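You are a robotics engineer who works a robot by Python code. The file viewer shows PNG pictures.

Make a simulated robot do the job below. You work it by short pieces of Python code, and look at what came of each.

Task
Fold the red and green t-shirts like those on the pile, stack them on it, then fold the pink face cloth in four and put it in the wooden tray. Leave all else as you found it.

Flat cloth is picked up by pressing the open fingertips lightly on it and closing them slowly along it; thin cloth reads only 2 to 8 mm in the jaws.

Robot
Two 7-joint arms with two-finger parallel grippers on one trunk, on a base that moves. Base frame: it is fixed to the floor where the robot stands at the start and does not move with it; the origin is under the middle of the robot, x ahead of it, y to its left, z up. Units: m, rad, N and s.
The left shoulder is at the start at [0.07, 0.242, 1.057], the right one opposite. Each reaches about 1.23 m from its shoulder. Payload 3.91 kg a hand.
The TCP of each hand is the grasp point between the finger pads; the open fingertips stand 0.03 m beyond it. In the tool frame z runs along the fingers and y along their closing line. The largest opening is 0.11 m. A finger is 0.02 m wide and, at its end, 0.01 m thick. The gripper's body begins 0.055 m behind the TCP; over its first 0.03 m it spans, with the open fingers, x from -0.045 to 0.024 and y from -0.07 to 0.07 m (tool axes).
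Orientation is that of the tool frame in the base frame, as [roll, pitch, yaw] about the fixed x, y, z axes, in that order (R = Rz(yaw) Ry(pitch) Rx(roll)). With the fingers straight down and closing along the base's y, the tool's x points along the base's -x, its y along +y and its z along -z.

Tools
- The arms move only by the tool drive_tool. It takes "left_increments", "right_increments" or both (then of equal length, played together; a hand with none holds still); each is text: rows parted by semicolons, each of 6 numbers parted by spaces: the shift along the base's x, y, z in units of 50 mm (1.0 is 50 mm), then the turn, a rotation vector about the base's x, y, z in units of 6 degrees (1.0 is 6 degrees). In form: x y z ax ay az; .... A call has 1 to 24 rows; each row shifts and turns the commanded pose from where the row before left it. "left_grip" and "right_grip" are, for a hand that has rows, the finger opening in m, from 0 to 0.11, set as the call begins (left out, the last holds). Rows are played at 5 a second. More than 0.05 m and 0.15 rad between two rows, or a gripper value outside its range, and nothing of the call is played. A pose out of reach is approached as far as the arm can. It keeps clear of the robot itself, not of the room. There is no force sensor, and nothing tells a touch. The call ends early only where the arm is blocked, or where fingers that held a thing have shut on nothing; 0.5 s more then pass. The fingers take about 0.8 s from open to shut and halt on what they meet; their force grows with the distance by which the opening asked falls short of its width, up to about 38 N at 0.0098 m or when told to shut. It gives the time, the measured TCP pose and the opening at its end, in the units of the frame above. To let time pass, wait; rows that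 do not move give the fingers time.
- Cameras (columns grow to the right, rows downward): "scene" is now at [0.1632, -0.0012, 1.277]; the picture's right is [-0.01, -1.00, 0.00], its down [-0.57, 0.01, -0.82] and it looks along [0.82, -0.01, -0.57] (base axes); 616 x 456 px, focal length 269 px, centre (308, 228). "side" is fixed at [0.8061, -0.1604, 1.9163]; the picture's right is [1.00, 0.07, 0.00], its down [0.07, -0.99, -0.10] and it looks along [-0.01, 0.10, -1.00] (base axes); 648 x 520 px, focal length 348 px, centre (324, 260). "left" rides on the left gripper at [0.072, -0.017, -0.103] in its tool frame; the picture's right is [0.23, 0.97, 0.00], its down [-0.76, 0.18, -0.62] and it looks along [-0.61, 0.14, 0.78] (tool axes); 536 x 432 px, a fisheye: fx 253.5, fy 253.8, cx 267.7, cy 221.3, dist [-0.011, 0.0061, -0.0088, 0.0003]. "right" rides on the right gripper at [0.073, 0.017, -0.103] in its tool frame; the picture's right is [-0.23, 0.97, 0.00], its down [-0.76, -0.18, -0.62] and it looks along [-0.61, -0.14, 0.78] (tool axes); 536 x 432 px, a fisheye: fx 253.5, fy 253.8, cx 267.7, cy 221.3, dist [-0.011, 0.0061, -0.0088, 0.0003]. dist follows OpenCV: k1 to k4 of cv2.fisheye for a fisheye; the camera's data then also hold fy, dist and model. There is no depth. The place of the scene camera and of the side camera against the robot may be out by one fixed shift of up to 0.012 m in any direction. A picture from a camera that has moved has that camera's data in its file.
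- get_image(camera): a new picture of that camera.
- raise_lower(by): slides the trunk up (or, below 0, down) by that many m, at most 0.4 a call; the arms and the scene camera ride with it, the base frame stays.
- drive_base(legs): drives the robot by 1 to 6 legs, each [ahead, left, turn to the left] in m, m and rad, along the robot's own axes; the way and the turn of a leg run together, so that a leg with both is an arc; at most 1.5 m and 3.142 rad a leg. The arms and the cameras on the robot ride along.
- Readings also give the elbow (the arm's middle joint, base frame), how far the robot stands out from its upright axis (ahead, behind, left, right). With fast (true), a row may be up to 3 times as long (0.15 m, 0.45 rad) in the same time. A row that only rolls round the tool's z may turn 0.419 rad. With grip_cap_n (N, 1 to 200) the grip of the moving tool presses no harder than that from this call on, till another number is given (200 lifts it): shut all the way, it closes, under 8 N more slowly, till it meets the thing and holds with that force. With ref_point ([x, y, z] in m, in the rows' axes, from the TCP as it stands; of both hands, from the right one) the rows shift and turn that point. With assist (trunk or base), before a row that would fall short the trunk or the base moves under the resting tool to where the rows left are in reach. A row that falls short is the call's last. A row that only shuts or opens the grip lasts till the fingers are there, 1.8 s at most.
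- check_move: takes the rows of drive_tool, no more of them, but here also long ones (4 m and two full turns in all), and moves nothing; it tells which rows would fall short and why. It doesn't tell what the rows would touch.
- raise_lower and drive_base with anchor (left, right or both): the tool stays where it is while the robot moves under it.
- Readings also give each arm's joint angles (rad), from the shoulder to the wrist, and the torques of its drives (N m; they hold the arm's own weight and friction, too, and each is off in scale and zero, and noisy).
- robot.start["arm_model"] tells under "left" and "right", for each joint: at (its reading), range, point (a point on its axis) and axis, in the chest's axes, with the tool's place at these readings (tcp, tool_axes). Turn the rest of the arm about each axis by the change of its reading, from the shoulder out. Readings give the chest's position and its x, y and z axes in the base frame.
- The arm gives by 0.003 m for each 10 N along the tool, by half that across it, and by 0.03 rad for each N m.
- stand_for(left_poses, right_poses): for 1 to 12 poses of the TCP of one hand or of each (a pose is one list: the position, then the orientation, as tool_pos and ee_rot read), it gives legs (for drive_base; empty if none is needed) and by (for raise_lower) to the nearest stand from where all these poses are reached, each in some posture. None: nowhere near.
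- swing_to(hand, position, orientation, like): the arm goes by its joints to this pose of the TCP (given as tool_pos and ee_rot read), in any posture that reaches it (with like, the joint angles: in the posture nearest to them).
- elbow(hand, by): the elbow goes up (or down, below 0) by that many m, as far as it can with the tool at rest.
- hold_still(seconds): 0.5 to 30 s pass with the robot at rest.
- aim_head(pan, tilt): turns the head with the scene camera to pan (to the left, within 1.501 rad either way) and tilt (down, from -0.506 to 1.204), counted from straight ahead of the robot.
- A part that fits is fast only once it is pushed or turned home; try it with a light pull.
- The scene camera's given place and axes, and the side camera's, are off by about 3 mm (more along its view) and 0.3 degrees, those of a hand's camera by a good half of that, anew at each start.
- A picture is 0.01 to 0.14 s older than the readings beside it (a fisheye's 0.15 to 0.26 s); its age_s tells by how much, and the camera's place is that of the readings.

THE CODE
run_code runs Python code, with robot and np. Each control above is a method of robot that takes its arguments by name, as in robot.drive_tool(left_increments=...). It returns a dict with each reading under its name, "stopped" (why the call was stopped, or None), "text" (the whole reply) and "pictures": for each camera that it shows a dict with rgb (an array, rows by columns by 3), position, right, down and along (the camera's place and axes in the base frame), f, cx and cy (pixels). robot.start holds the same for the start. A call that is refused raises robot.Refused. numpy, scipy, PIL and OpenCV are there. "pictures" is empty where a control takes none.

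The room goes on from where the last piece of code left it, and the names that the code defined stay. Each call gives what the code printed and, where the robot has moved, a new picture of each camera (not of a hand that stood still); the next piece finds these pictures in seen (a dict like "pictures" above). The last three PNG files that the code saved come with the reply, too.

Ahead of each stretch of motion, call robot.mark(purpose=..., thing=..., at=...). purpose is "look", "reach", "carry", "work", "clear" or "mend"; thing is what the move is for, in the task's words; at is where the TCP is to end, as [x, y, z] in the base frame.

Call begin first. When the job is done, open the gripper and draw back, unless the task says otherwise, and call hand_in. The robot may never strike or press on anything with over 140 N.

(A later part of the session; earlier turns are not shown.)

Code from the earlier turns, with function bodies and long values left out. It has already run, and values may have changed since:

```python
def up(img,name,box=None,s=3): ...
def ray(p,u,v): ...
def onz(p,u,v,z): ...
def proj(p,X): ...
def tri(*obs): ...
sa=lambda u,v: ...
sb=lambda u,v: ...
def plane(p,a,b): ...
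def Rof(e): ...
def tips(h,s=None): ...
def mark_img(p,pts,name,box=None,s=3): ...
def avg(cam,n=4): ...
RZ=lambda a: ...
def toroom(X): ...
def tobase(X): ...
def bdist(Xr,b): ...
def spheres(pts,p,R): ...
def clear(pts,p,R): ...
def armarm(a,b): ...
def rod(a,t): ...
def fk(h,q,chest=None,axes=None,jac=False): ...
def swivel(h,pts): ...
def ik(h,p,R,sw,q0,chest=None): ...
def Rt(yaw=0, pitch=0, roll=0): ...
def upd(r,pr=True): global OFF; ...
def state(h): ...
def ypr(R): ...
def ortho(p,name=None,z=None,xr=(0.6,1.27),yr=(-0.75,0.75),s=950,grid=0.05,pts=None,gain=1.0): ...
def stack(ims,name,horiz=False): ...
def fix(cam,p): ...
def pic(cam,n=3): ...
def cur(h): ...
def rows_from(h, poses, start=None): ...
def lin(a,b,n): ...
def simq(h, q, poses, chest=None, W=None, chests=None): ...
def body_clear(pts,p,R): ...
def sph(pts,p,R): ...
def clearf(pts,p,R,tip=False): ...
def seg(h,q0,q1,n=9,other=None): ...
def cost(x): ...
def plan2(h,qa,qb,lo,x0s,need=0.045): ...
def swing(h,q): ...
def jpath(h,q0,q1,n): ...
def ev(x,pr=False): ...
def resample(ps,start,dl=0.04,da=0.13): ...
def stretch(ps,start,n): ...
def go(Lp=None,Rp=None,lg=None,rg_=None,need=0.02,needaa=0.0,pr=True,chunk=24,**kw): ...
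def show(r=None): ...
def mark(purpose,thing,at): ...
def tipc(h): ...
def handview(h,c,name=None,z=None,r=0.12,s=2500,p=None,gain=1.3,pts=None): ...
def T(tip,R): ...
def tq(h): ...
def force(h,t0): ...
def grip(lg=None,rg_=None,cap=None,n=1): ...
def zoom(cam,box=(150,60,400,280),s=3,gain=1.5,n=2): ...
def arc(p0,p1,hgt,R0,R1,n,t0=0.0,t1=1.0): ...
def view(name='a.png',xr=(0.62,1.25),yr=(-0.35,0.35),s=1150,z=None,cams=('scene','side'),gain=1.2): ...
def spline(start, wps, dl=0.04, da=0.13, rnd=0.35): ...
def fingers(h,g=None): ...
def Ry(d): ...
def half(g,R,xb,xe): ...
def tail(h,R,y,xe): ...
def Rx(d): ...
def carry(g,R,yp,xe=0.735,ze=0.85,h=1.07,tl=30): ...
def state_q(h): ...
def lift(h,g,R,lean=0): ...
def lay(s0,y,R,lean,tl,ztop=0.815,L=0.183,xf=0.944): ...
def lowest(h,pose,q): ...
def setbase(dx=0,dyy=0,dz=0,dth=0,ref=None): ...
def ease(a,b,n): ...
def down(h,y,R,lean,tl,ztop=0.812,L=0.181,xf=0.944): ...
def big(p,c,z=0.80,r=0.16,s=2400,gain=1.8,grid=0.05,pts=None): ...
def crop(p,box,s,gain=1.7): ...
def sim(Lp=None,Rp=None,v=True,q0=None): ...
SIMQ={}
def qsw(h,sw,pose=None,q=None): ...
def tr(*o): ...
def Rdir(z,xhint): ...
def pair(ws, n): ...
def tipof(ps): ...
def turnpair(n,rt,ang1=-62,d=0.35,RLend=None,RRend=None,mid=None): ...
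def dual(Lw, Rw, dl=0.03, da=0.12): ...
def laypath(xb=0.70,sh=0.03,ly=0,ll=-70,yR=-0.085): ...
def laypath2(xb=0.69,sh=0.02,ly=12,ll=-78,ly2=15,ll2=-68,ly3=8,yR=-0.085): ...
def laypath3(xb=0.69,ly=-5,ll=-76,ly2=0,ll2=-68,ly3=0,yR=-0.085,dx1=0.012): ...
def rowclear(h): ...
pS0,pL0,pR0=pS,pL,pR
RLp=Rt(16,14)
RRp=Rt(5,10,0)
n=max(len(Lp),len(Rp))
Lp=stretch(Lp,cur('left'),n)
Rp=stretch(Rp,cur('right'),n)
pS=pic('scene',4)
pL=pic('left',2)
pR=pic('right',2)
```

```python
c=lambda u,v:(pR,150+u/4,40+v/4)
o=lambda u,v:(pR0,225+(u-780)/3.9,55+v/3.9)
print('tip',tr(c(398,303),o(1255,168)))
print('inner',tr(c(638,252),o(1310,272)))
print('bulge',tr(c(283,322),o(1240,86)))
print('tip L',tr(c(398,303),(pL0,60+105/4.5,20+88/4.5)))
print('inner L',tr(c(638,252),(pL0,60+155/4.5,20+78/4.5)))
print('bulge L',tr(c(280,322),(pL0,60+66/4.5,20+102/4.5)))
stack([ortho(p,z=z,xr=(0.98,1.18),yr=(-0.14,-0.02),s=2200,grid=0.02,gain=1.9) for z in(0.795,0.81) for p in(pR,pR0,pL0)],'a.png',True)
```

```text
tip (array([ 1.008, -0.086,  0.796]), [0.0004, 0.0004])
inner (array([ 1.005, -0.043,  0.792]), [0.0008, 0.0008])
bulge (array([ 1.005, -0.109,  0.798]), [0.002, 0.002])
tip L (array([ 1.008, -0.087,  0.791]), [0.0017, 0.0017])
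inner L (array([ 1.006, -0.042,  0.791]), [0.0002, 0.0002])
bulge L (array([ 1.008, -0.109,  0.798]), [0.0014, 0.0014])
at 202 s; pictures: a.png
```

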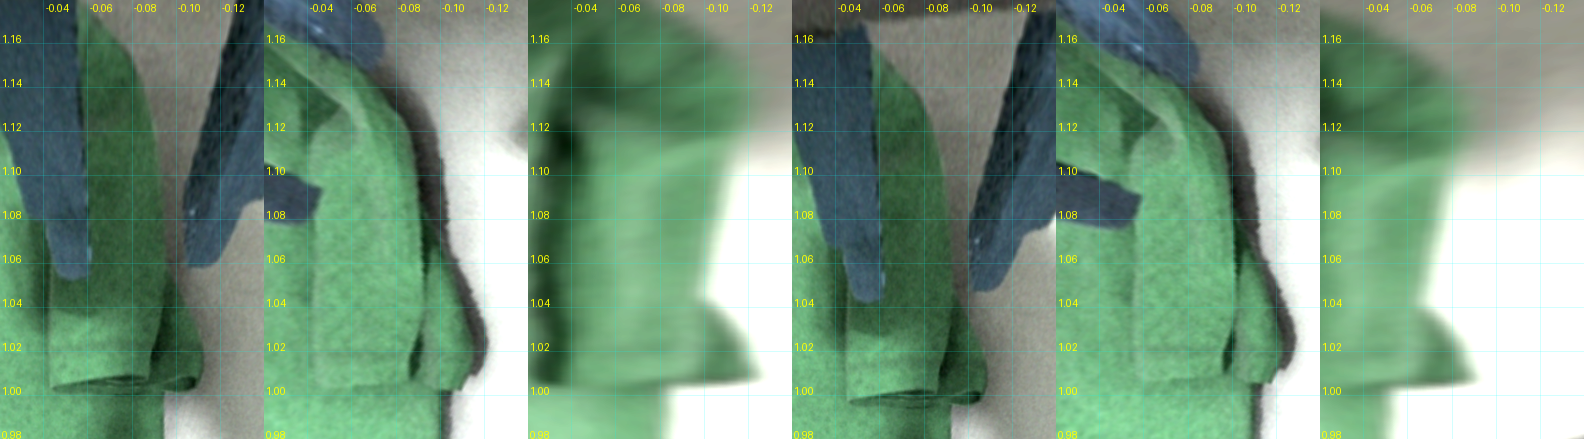

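```python
RRp=Rt(3,6,0)
t0L,t0R=tq('left'),tq('right')
Lp=ease(cur('left'),T([1.121,0.208,0.7855],RLp),5);Rp=ease(cur('right'),T([1.026,-0.069,0.790],RRp),5)
go(Lp,Rp,rg_=0.022,need=0.0,pr=False)
print(force('left',t0L),force('right',t0R),tipc('left'),tipc('right'))
grip(rg_=0.0,cap=7)
pR=pic('right',2);pL=pic('left',2)
stack([crop(pR,(170,90,370,250),4,2.0),crop(pL,(120,60,440,240),3,2.0)],'b.png',True)
```

```text
[-0.5  1.8  1.9] [ 2.9 -0.6 -0.6] [1.1205247  0.20791909 0.78561803] [ 1.02617094 -0.06940972  0.79087483]
t 205.3 gaps 0.0882 0.0037 None
at 205 s; pictures: scene, right, left, side, b.png
```

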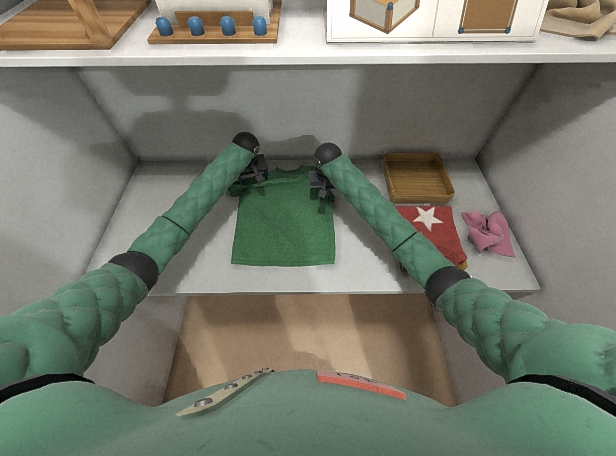

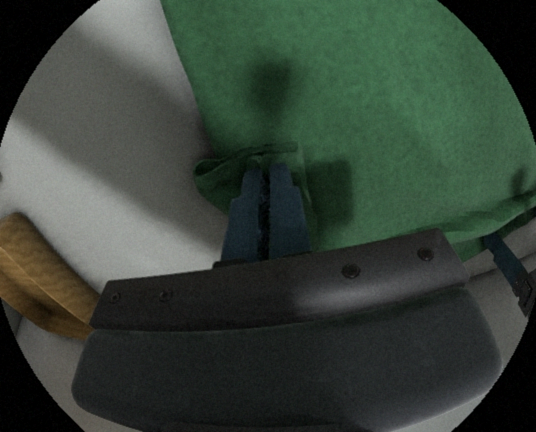

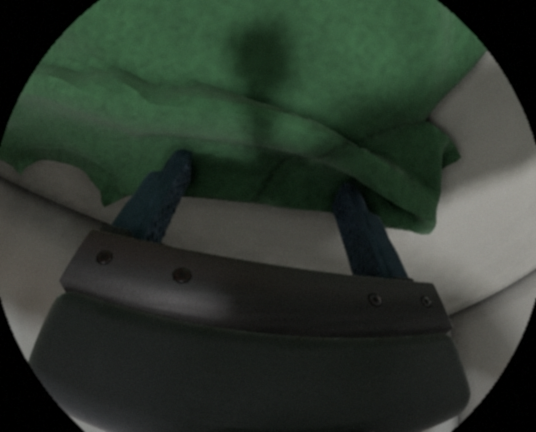

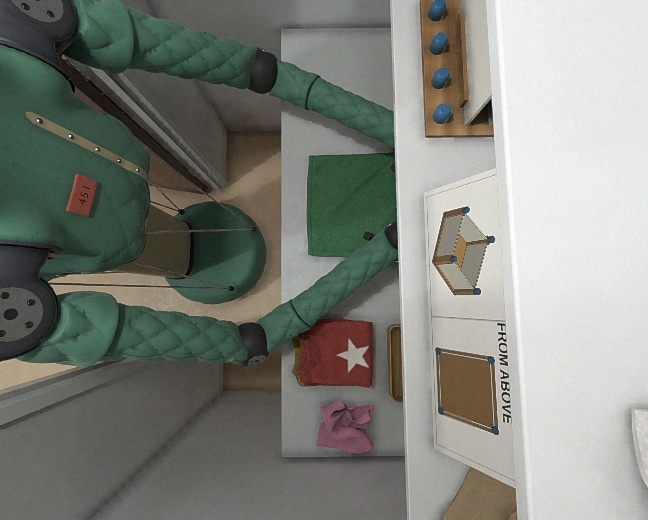

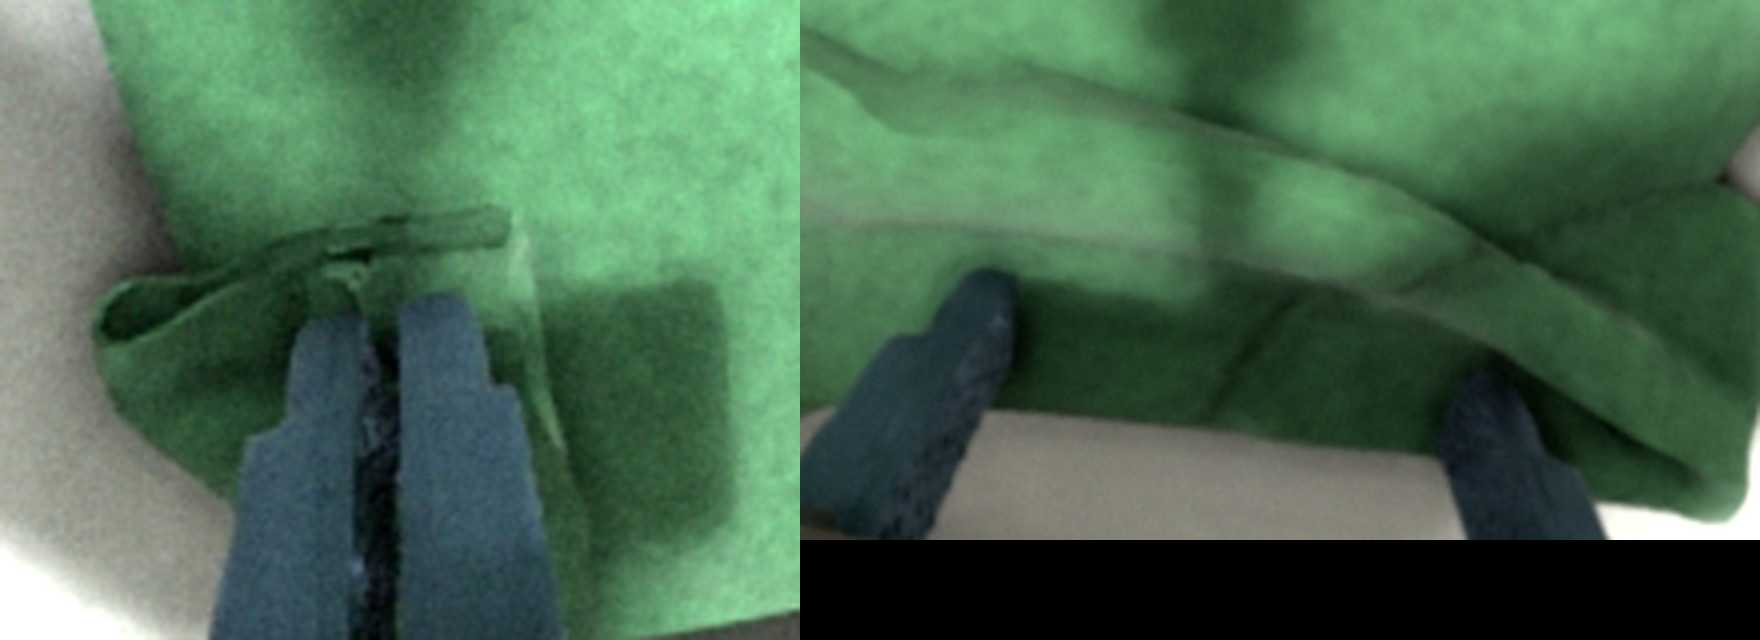

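```python
mark('work','green t-shirt',[1.108,-0.181,0.826])
n=10;Rp=[];Lp=[]
P=np.array([1.15,-0.075])
for t in np.linspace(0,1,n+1)[1:]:
    s=t*t*(3-2*t);a=np.radians(177.2+s*(248.4-177.2));r=0.124+(0.114-0.124)*min(1,s*2)
    z=0.791+0.006*s+0.024*np.sin(np.pi*t)**0.8
    Rp.append(T([P[0]+r*np.cos(a),P[1]+r*np.sin(a),z],Rt(3+60*s,6,0)))
    Lp.append(T([1.121+0.038*s,0.208+0.003*s,0.7846],Rt(16-7*s,14)))
sim(Lp,Rp)
go(Lp,Rp,need=0.0,grip_cap_n=20)
pS=pic('scene',4);pL=pic('left',2);pR=pic('right',2)
stack([ortho(pL,xr=(0.97,1.25),yr=(0.0,0.38),s=2300,gain=2.0,z=0.788),ortho(pR,xr=(0.97,1.25),yr=(-0.26,0.05),s=2300,gain=2.0,z=0.788)],'a.png',True)
crop(pS,(205,135,365,275),6,1.6).save('b.png')
```

```text
left n 10 clear (0.054, 'back', 'hand', 9) body 0.15 err 0.000 lim q6 0.52 q [ 0.69  0.35 -0.68  1.21  0.51 -1.43  0.61] elb [0.64 0.4  1.01] sw -48
right n 10 clear (0.048, 'tray', 'cam', 9) body 0.12 err 0.000 lim q6 0.32 q [ 0.74  0.41 -0.81  1.26  0.82 -1.52 -0.56] elb [ 0.65 -0.44  1.03] sw -40
armarm (0.143, 'hand', 'hand', 0)
Traceback (most recent call last):
  File "code113", line 10, in <module>
    go(Lp,Rp,need=0.0,grip_cap_n=20)
    ~~^^^^^^^^^^^^^^^^^^^^^^^^^^^^^^
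  File "code30", line 35, in go
    r=upd(robot.drive_tool(**A),False)
          ~~~~~~~~~~~~~~~~^^^^^
Refused: row 5 steps farther than a row can; nothing moved
at 205 s; pictures: scene, side
```

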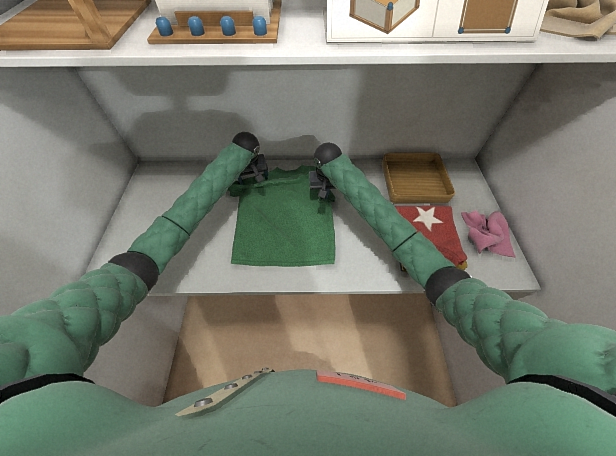

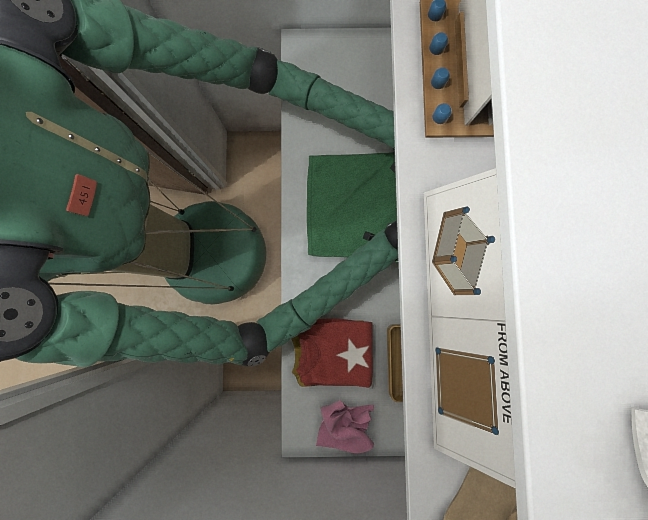

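```python
n=13;Rp=[];Lp=[]
for t in np.linspace(0,1,n+1)[1:]:
    s=t*t*(3-2*t);a=np.radians(177.2+s*(248.4-177.2));r=0.124+(0.114-0.124)*min(1,s*2)
    z=0.791+0.006*s+0.024*max(0,np.sin(np.pi*t))**0.8
    Rp.append(T([P[0]+r*np.cos(a),P[1]+r*np.sin(a),z],Rt(3+60*s,6,0)))
    Lp.append(T([1.121+0.038*s,0.208+0.003*s,0.7846],Rt(16-7*s,14)))
go(Lp,Rp,need=0.0,grip_cap_n=20)
pS=pic('scene',4);pL=pic('left',2);pR=pic('right',2)
stack([ortho(pL,xr=(0.97,1.25),yr=(0.0,0.38),s=2300,gain=2.0,z=0.788),ortho(pR,xr=(0.97,1.25),yr=(-0.26,0.05),s=2300,gain=2.0,z=0.788)],'a.png',True)
crop(pS,(205,135,365,275),6,1.6).save('b.png')
```

```text
t 209.1 base [0.2217, 0.0103, 0.064] chest 1.3913
left [1.1516 0.2095 0.8139] ypr [ 9. 14.  0.] gap 0.0882 elb [0.64 0.4  1.01] sw -48 (0.054, 'back', 'hand') q [ 0.68  0.35 -0.67  1.22  0.5  -1.42  0.61] tq [33.65, 9.68, 8.46, 13.24]
right [ 1.1073 -0.1836  0.8258] ypr [63.  6.  0.] gap 0.0033 elb [ 0.65 -0.44  1.03] sw -41 (0.048, 'tray', 'cam') q [ 0.73  0.4  -0.8   1.27  0.81 -1.52 -0.55] tq [46.62, 4.08, 9.88, 11.65]
armarm (0.265, 'hand', 'hand')
at 209 s; pictures: scene, right, left, side, a.png, b.png
```

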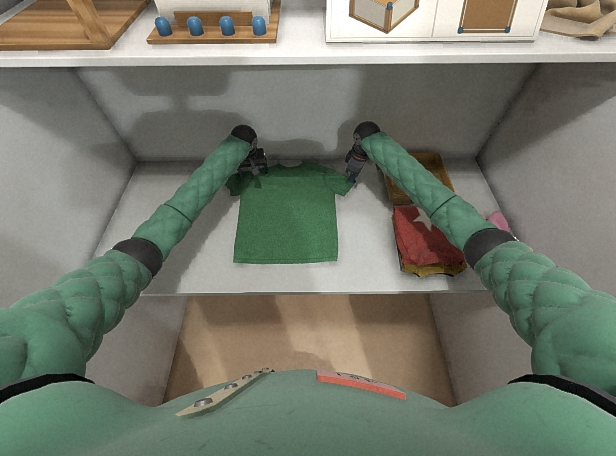

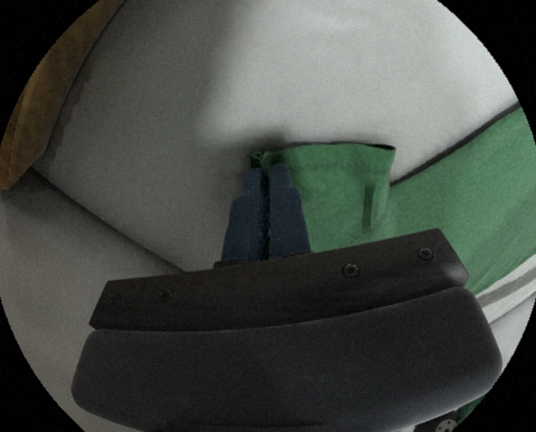

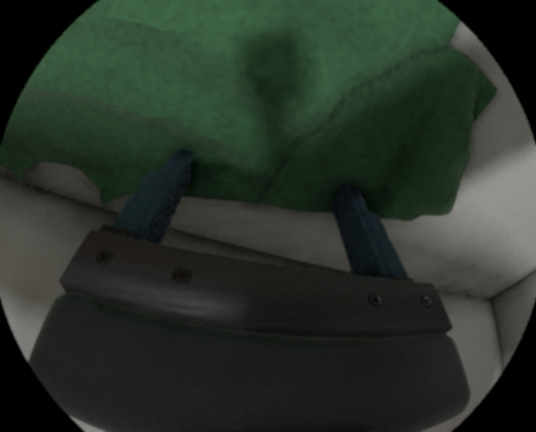

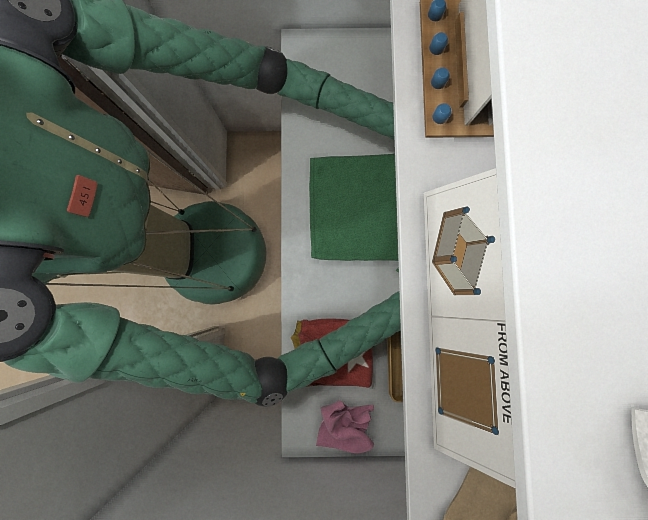

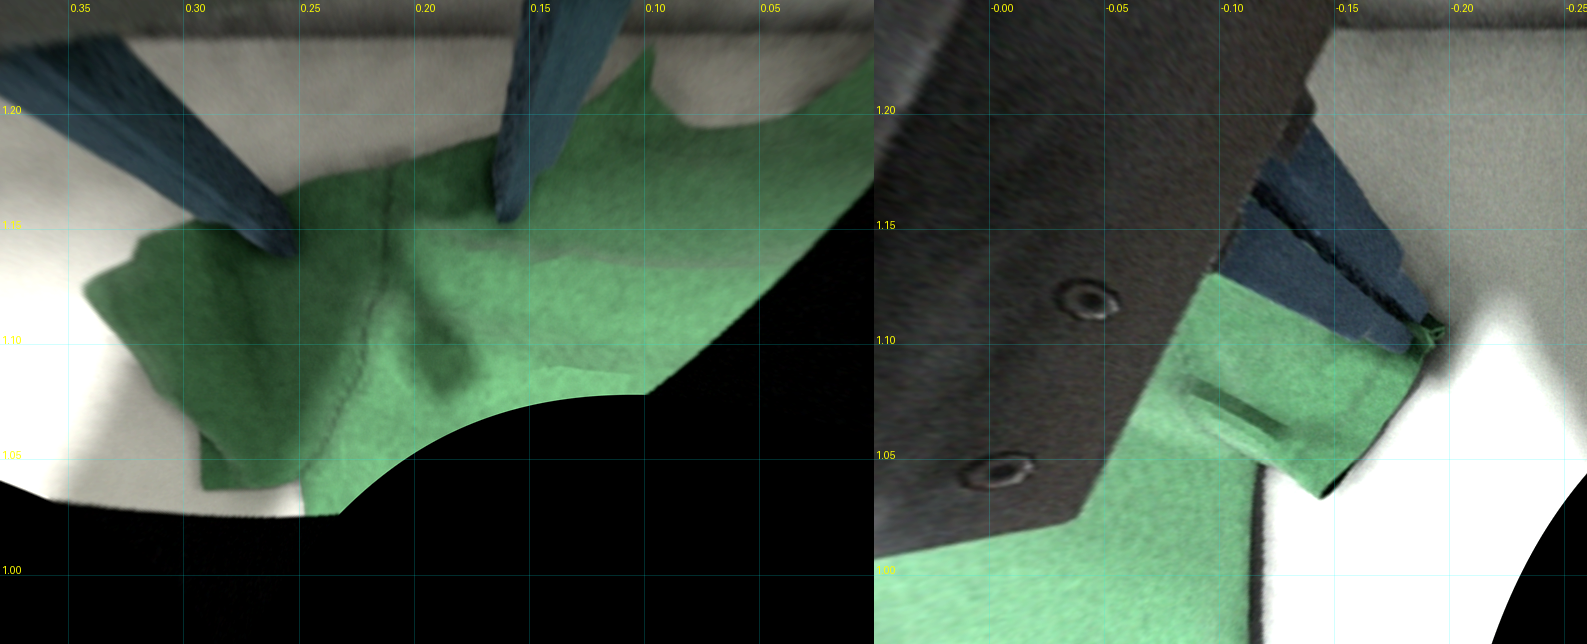

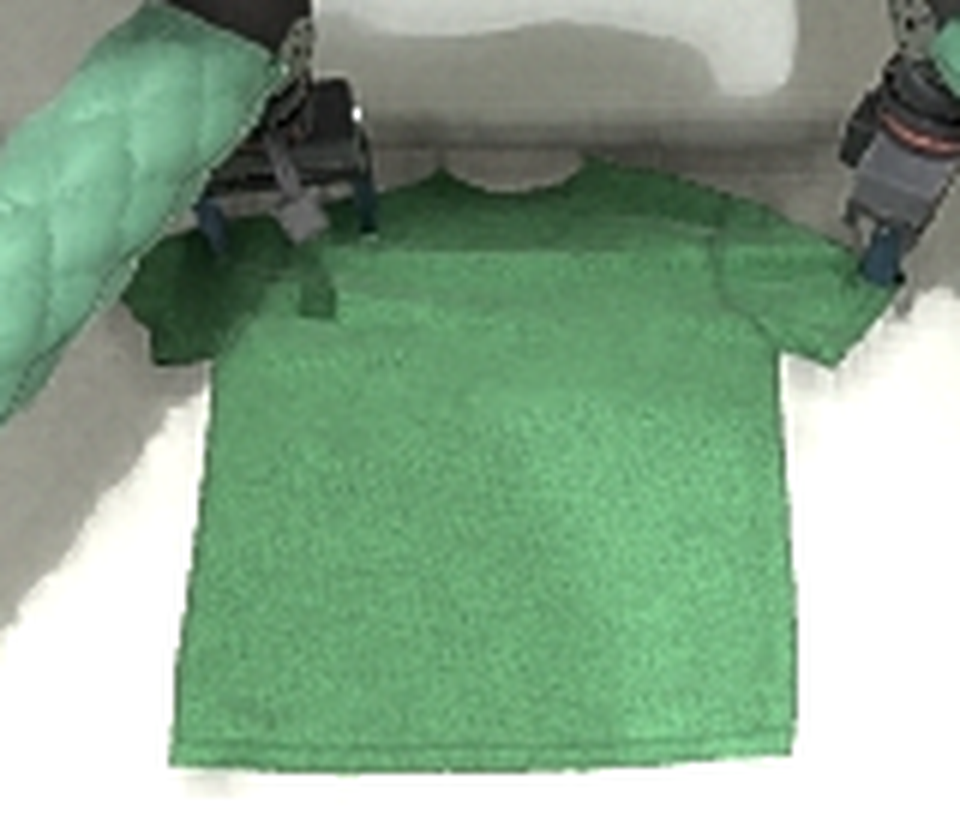

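```python
pD=pic('side',4)
stack([ortho(pS,xr=(0.68,1.27),yr=(-0.24,0.38),s=1300,gain=1.5,z=0.786),ortho(pD,xr=(0.68,1.27),yr=(-0.24,0.38),s=1300,gain=1.5,z=0.786)],'a.png',True)
def outline(p,xs,z=0.786,yr=(-0.26,0.40),col='green'):
    s=2000;xr=(0.66,1.25);im=np.array(ortho(p,xr=xr,yr=yr,s=s,z=z,grid=0)).astype(float)
    m=(im[...,1]-(im[...,0]+im[...,2])/2)/(im.sum(-1)/3+10)>0.2
    for x in xs:
        r=int((xr[1]-x)*s);k=np.where(m[r])[0]
        if len(k): print('x %.3f  y %.4f %.4f  mid %.4f w %.3f'%(x,yr[1]-k[0]/s,yr[1]-k[-1]/s,yr[1]-(k[0]+k[-1])/2/s,(k[-1]-k[0])/s))
    return m
outline(pS,[0.77,0.8,0.85,0.9,0.95,1.0,1.02]);print();outline(pD,[0.77,0.8,0.85,0.9,0.95,1.0,1.02]);
import glob,os
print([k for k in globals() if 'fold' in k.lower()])
```

```text
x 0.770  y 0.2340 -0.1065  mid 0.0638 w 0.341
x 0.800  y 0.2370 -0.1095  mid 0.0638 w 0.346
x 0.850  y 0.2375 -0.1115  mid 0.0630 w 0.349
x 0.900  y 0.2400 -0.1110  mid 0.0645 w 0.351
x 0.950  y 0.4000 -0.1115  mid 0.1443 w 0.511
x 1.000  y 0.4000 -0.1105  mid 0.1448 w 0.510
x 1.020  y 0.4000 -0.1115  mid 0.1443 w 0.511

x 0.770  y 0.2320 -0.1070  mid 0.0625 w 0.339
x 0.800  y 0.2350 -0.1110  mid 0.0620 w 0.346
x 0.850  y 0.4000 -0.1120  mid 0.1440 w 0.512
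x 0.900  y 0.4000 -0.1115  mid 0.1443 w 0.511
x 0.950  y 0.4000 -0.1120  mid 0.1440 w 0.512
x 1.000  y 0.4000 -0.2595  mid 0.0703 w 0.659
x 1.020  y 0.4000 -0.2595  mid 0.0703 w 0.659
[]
at 209 s; pictures: a.png
```

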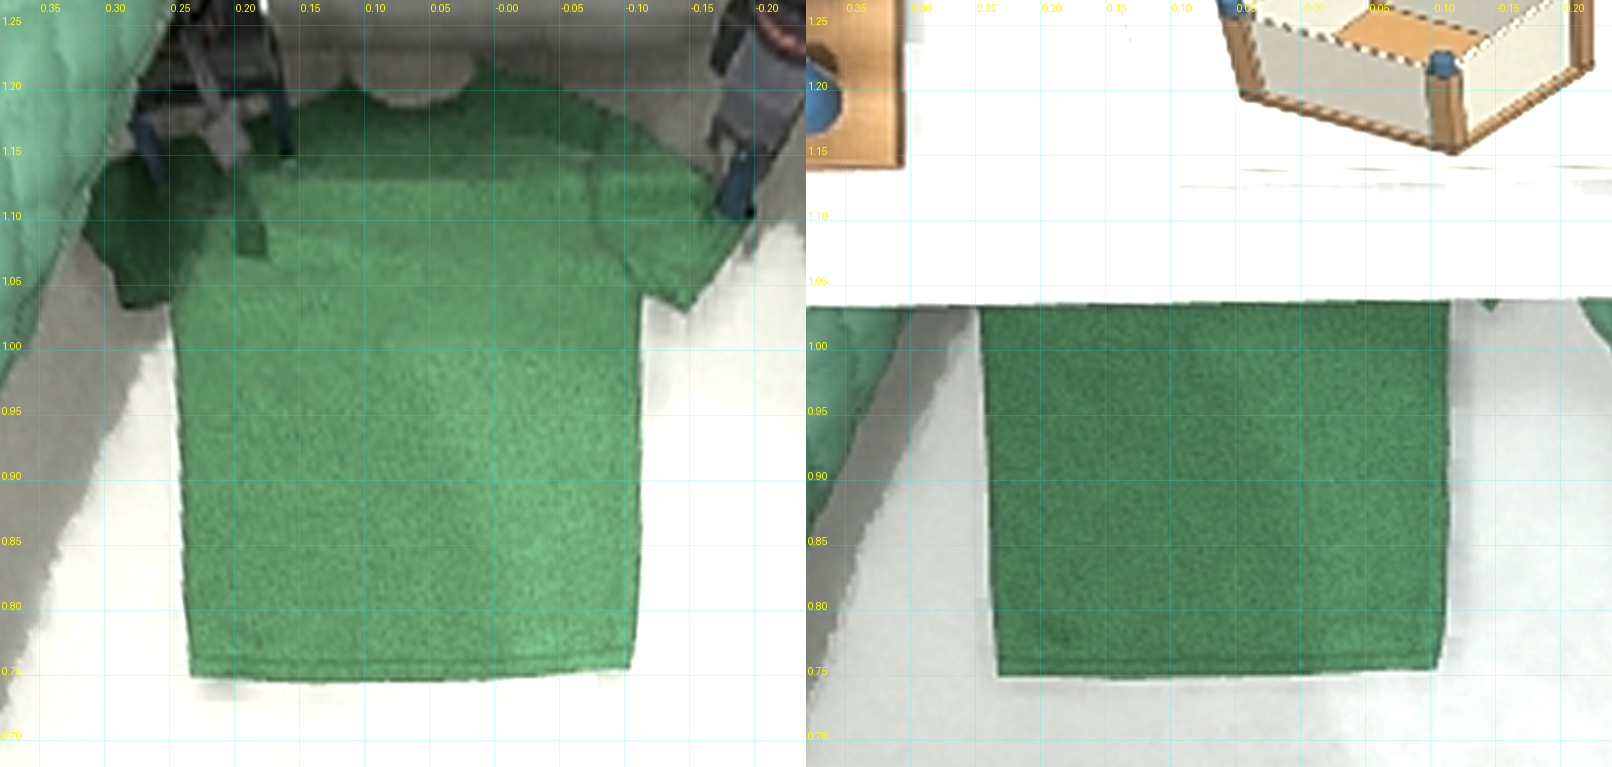

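```python
def match(Lp,Rp,sL=None,sR=None):
    n=max(len(Lp),len(Rp));return stretch(Lp,sL or cur('left'),n),stretch(Rp,sR or cur('right'),n)
def endq(): return {h:SIMQ[h][-1][0] for h in SIMQ}
def plan1(pn=24,rolle=25,pf=8):
    a=np.array([1.102,0.304,0.7825]);b=np.array([0.768,0.216,0.7825+0.002])
    RA=Rt(28,pf);RB=Rt(0,pn)
    Lp=spline(cur('left'),[T([1.155,0.215,0.825],Rt(10,14)),T(a+[0,0,0.05],RA),T(a+[0,0,0.03],RA)],dl=0.03)
    Rp=spline(cur('right'),[T([1.105,-0.185,0.84],Rt(63,6)),T([0.95,0.0,0.88],Rt(30,15)),T(b+[0,-0.02,0.06],RB),T(b+[0,0,0.035],RB)],dl=0.04)
    Lp,Rp=match(Lp,Rp)
    L1=lin(Lp[-1],T(a,RA),2);R1=lin(Rp[-1],T(b,RB),2)
    ae=np.array([a[0],2*0.171-a[1],0.806]);be=np.array([b[0],2*0.171-b[1],0.803])
    L2=arc(a,ae,0.08,RA,Rx(rolle)@Rt(-25,pf),16);R2=arc(b,be,0.026,RB,Rx(rolle)@RB,16)
    return (Lp,Rp),(L1,R1),(L2,R2)
for pn in(24,32):
    print('pn',pn);q0={}
    for Lp,Rp in plan1(pn):
        sim(Lp,Rp,q0=q0);q0=endq()
```

```text
pn 24
left n 15 clear (0.055, 'back', 'hand', 0) body 0.16 err 0.000 lim q6 0.38 q [ 0.6   0.45 -0.54  1.36  0.54 -1.62  0.86] elb [0.6  0.45 1.  ] sw -49
right n 15 clear (0.065, 'back', 'hand', 0) body -0.00 err 0.000 lim q6 0.23 q [ 0.28 -0.01 -1.04  1.81 -0.13 -1.75  1.02] elb [ 0.46 -0.21  0.88] sw -74
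armarm (0.077, 'fa', 'hand', 14)
left n 2 clear (0.075, 'table', 'hand', 1) body 0.17 err 0.000 lim q6 0.41 q [ 0.59  0.44 -0.55  1.32  0.53 -1.57  0.85] elb [0.59 0.45 1.  ] sw -48
right n 2 clear (0.071, 'table', 'hand', 1) body -0.00 err 0.000 lim q6 0.29 q [ 0.26 -0.   -1.05  1.76 -0.14 -1.68  1.03] elb [ 0.45 -0.22  0.87] sw -74
armarm (0.081, 'fa', 'hand', 0)
left n 16 clear (0.072, 'table', 'hand', 15) body 0.13 err 0.000 lim q6 0.18 q [ 0.84  0.18 -1.05  1.18  0.42 -1.75  0.31] elb [0.7  0.3  1.05] sw -39
right n 16 clear (0.061, 'table', 'hand', 15) body -0.00 err 0.000 lim q6 0.32 q [ 0.11  0.22 -0.85  2.01  0.14 -1.32  1.01] elb [ 0.37 -0.34  0.86] sw -73
armarm (0.076, 'fa', 'hand', 15)
pn 32
left n 15 clear (0.055, 'back', 'hand', 0) body 0.16 err 0.000 lim q6 0.38 q [ 0.6   0.45 -0.54  1.36  0.54 -1.62  0.86] elb [0.6  0.45 1.  ] sw -49
right n 15 clear (0.065, 'back', 'hand', 0) body -0.01 err 0.000 lim q6 0.30 q [ 0.25  0.   -1.08  1.82 -0.27 -1.67  1.04] elb [ 0.44 -0.22  0.87] sw -75
armarm (0.083, 'fa', 'hand', 14)
left n 2 clear (0.075, 'table', 'hand', 1) body 0.17 err 0.000 lim q6 0.41 q [ 0.59  0.44 -0.55  1.32  0.53 -1.57  0.85] elb [0.59 0.45 1.  ] sw -48
right n 2 clear (0.06, 'table', 'cam', 1) body -0.01 err 0.000 lim q6 0.37 q [ 0.24  0.02 -1.09  1.77 -0.27 -1.61  1.06] elb [ 0.44 -0.23  0.87] sw -75
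armarm (0.087, 'fa', 'hand', 0)
left n 16 clear (0.072, 'table', 'hand', 15) body 0.13 err 0.000 lim q6 0.18 q [ 0.84  0.18 -1.05  1.18  0.42 -1.75  0.31] elb [0.7  0.3  1.05] sw -39
right n 16 clear (0.055, 'table', 'hand', 15) body -0.01 err 0.000 lim q6 0.39 q [ 0.1   0.25 -0.91  2.02 -0.02 -1.23  1.11] elb [ 0.37 -0.35  0.87] sw -72
armarm (0.087, 'fa', 'hand', 15)
at 209 s; pictures: none, as the robot has not moved
```

```python
S=plan1(24)
for sw in(-60,-45,-30):
    q0={};sim(*S[0],v=False);q0=endq()
    q0['right']=qsw('right',sw,S[0][1][-1],q0['right'])
    for Lp,Rp in S[1:]:
        sim(Lp,Rp,q0=q0);q0=endq()
def plan2(sL,sR,pn=24,rolle=25,pf=10,a=(1.100,-0.176),b=(0.772,-0.089),yf=-0.043):
    a=np.array([*a,0.7825]);b=np.array([*b,0.7845])
    RA=Rt(-28,pf);RB=Rt(0,pn)
    tl,trr=tipof([sL])[0],tipof([sR])[0]
    Lp=spline(sL,[T(tl+[0,-0.03,0.04],sL[1]),T(a+[0,0.02,0.06],RA),T(a+[0,0,0.03],RA)],dl=0.03)
    Rp=spline(sR,[T(trr+[0,-0.03,0.04],sR[1]),T(b+[0,0.02,0.06],RB),T(b+[0,0,0.035],RB)],dl=0.03)
    Lp,Rp=match(Lp,Rp,sL,sR)
    L1=lin(Lp[-1],T(a,RA),2);R1=lin(Rp[-1],T(b,RB),2)
    ae=np.array([a[0],2*yf-a[1],0.812]);be=np.array([b[0],2*yf-b[1],0.803])
    L2=arc(a,ae,0.08,RA,Rx(-rolle)@Rt(25,pf),16);R2=arc(b,be,0.026,RB,Rx(-rolle)@RB,16)
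    return (Lp,Rp),(L1,R1),(L2,R2)
print('--- fold 2')
q0={};sim(*S[0],v=False);q0=endq();q0['right']=qsw('right',-50,S[0][1][-1],q0['right'])
for Lp,Rp in S[1:]: sim(Lp,Rp,q0=q0,v=False);q0=endq()
for Lp,Rp in plan2(S[2][0][-1],S[2][1][-1]):
    sim(Lp,Rp,q0=q0);q0=endq()
```

```text
qsw right -60 err 0.000 elb [ 0.54 -0.25  0.91]
left n 2 clear (0.075, 'table', 'hand', 1) body 0.17 err 0.000 lim q6 0.41 q [ 0.59  0.44 -0.55  1.32  0.53 -1.57  0.85] elb [0.59 0.45 1.  ] sw -48
right n 2 clear (0.071, 'table', 'hand', 1) body 0.04 err 0.000 lim q6 0.28 q [ 0.43  0.08 -1.23  1.76  0.04 -1.69  1.24] elb [ 0.53 -0.26  0.91] sw -60
armarm (0.081, 'fa', 'hand', 0)
left n 16 clear (0.072, 'table', 'hand', 15) body 0.13 err 0.000 lim q6 0.18 q [ 0.84  0.18 -1.05  1.18  0.42 -1.75  0.31] elb [0.7  0.3  1.05] sw -39
right n 16 clear (0.061, 'table', 'hand', 15) body 0.04 err 0.000 lim q6 0.31 q [ 0.29  0.34 -1.05  2.01  0.21 -1.28  1.25] elb [ 0.46 -0.4   0.9 ] sw -58
armarm (0.076, 'fa', 'hand', 15)
  qsw right -45 err 0.000 elb [ 0.62 -0.28  0.96]
left n 2 clear (0.075, 'table', 'hand', 1) body 0.17 err 0.000 lim q6 0.41 q [ 0.59  0.44 -0.55  1.32  0.53 -1.57  0.85] elb [0.59 0.45 1.  ] sw -48
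right n 2 clear (0.071, 'table', 'hand', 1) body 0.08 err 0.000 lim q6 0.31 q [ 0.62  0.12 -1.43  1.76  0.22 -1.67  1.44] elb [ 0.61 -0.28  0.96] sw -44
armarm (0.081, 'fa', 'hand', 0)
left n 16 clear (0.072, 'table', 'hand', 15) body 0.13 err 0.000 lim q6 0.18 q [ 0.84  0.18 -1.05  1.18  0.42 -1.75  0.31] elb [0.7  0.3  1.05] sw -39
right n 16 clear (0.061, 'table', 'hand', 15) body 0.08 err 0.000 lim q6 0.34 q [ 0.51  0.43 -1.29  2.01  0.27 -1.22  1.49] elb [ 0.55 -0.44  0.95] sw -42
armarm (0.076, 'fa', 'hand', 15)
  qsw right -30 err 0.000 elb [ 0.69 -0.28  1.03]
left n 2 clear (0.075, 'table', 'hand', 1) body 0.17 err 0.000 lim q6 0.41 q [ 0.59  0.44 -0.55  1.32  0.53 -1.57  0.85] elb [0.59 0.45 1.  ] sw -48
right n 2 clear (0.071, 'table', 'hand', 1) body 0.12 err 0.000 lim q6 0.38 q [ 0.82  0.13 -1.63  1.76  0.39 -1.6   1.64] elb [ 0.68 -0.28  1.02] sw -29
armarm (0.081, 'fa', 'hand', 0)
left n 16 clear (0.072, 'table', 'hand', 15) body 0.13 err 0.000 lim q6 0.18 q [ 0.84  0.18 -1.05  1.18  0.42 -1.75  0.31] elb [0.7  0.3  1.05] sw -39
right n 16 clear (0.061, 'table', 'hand', 15) body 0.12 err 0.000 lim q6 0.40 q [ 0.73  0.46 -1.53  2.01  0.31 -1.16  1.71] elb [ 0.63 -0.46  1.02] sw -28
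armarm (0.076, 'fa', 'hand', 15)
--- fold 2
  qsw right -50 err 0.000 elb [ 0.59 -0.27  0.94]
left n 8 clear (0.071, 'tray', 'hand', 7) body 0.10 err 0.000 lim q6 0.22 q [ 0.81 -0.04 -0.92  1.07  0.55 -1.47  0.31] elb [0.7  0.19 1.04] sw -52
right n 8 clear (0.06, 'rjamb', 'up', 7) body 0.13 err 0.000 lim q4 0.33 q [ 0.51  0.68 -1.23  2.17  0.3  -1.54  1.29] elb [ 0.52 -0.56  1.01] sw -31
armarm (0.073, 'fa', 'hand', 0)
left n 2 clear (0.058, 'tray', 'hand', 1) body 0.09 err 0.000 lim q2 0.35 q [ 0.8  -0.05 -0.93  1.01  0.54 -1.42  0.3 ] elb [0.69 0.18 1.03] sw -52
right n 2 clear (0.058, 'rjamb', 'up', 1) body 0.17 err 0.000 lim q4 0.37 q [ 0.49  0.68 -1.25  2.12  0.27 -1.49  1.29] elb [ 0.51 -0.56  1.01] sw -31
armarm (0.098, 'fa', 'hand', 0)
left n 16 clear (0.066, 'tray', 'hand', 0) body 0.09 err 0.000 lim q2 0.36 q [ 0.54  0.22 -0.44  1.36  0.68 -1.49  0.87] elb [0.59 0.34 0.96] sw -64
right n 16 clear (0.059, 'rjamb', 'up', 0) body 0.16 err 0.000 lim q6 0.01 q [ 0.68  0.37 -1.47  1.94  0.22 -1.99  1.29] elb [ 0.62 -0.41  0.99] sw -34
armarm (0.101, 'fa', 'fa', 15)
at 209 s; pictures: none, as the robot has not moved
```

```python
mark('clear','green t-shirt',[1.105,-0.185,0.87])
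grip(rg_=0.024)
S=plan1(24)
mark('reach','green t-shirt',[0.755,0.216,0.845])
go(*S[0],lg=0.03,rg_=0.03)
pS=pic('scene',4);pL=pic('left',2);pR=pic('right',2)
stack([handview('left',[1.11,0.27],p=pL,z=0.788,r=0.11,s=3000,gain=1.9,pts=fingers('left')),handview('right',[0.80,0.2],p=pR,z=0.786,r=0.11,s=3000,gain=1.7,pts=fingers('right'))],'a.png',True)
crop(pS,(205,135,365,275),6,1.6).save('b.png')
```

```text
t 209.7 gaps 0.0882 0.0242 None
t 213.3 base [0.2217, 0.0103, 0.064] chest 1.3917
left [1.0988 0.3026 0.8413] ypr [28.  8.  0.] gap 0.0304 elb [0.6  0.45 1.  ] sw -48 (0.084, 'back', 'hand') q [ 0.6   0.45 -0.55  1.35  0.54 -1.61  0.86] tq [32.29, 16.65, 10.06, 14.06]
right [0.7548 0.2166 0.8473] ypr [ 0. 24. -0.] gap 0.0301 elb [ 0.45 -0.21  0.88] sw -74 (0.08, 'rjamb', 'sh') q [ 0.28 -0.01 -1.05  1.8  -0.14 -1.74  1.02] tq [23.56, -18.95, 2.13, 14.27]
armarm (0.078, 'fa', 'hand')
at 213 s; pictures: scene, right, left, side, a.png, b.png
```

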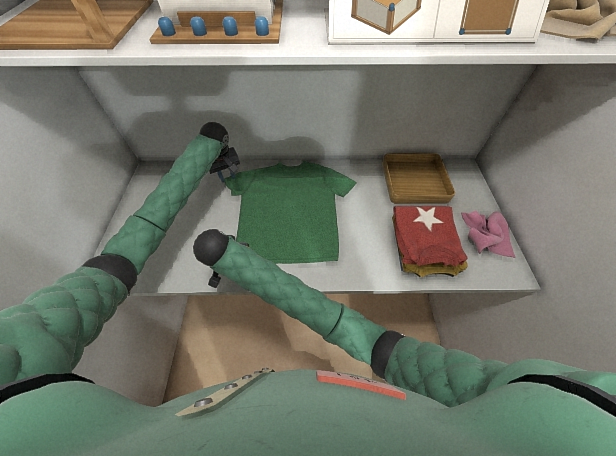

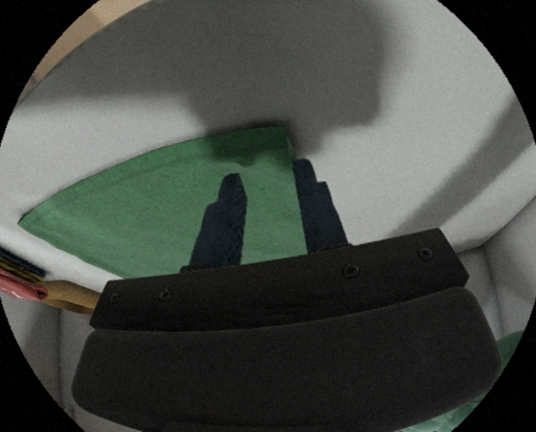

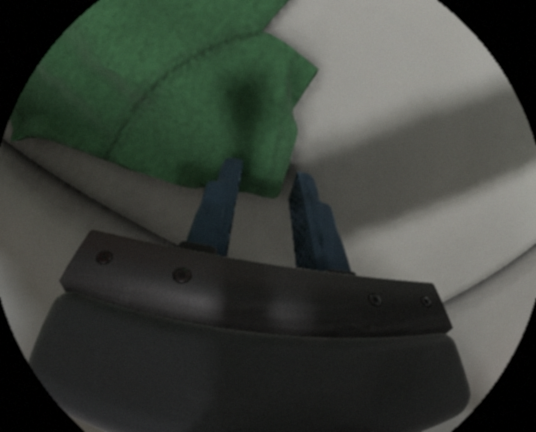

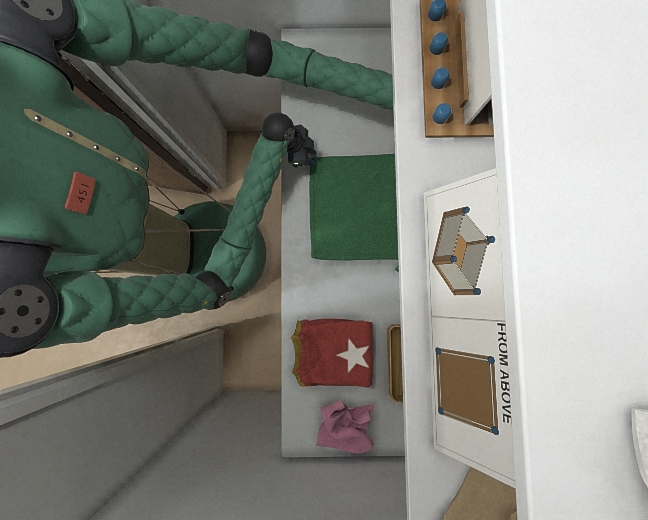

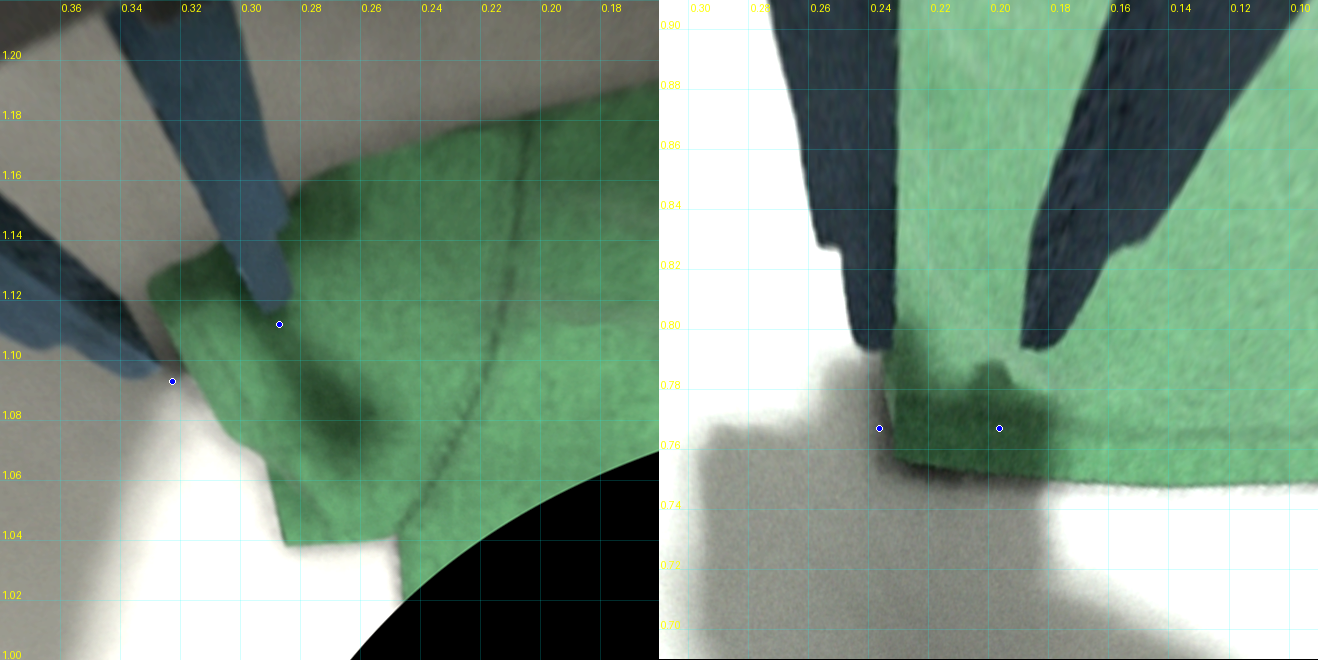

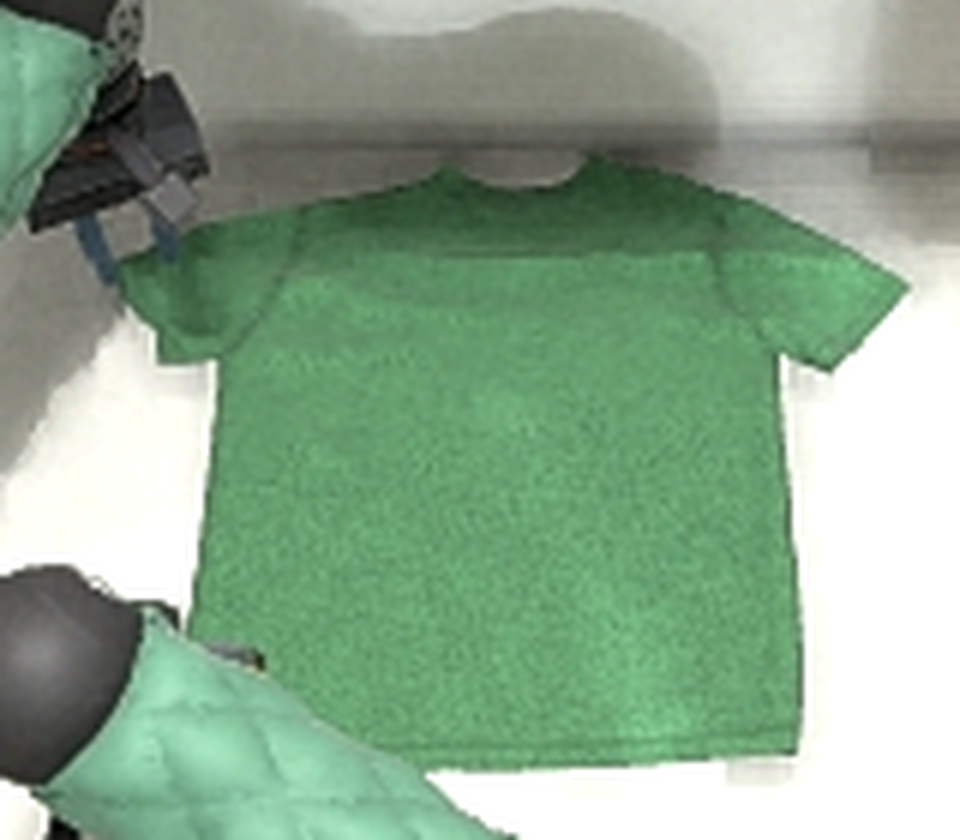

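```python
RA=Rt(28,8);RB=Rt(0,24)
a=np.array([1.103,0.298,0.7828]);b=np.array([0.773,0.2125,0.785])
t0L,t0R=tq('left'),tq('right')
go(ease(cur('left'),T(a,RA),4),ease(cur('right'),T(b,RB),4),need=0.0,pr=False)
print(force('left',t0L),force('right',t0R),tipc('left'),tipc('right'))
grip(0,0,cap=7)
pS=pic('scene',4);pL=pic('left',2);pR=pic('right',2)
stack([crop(pL,(150,50,370,230),3.6,2.0),crop(pR,(150,70,370,250),3.6,2.0)],'b.png',True)
```

```text
[-3.6  3.1  3.7] [0.9 0.3 3.5] [1.10297177 0.29795074 0.78399776] [0.77277263 0.21345482 0.78651961]
t 217.3 gaps 0.0037 0.004 None
at 218 s; pictures: scene, right, left, side, b.png
```

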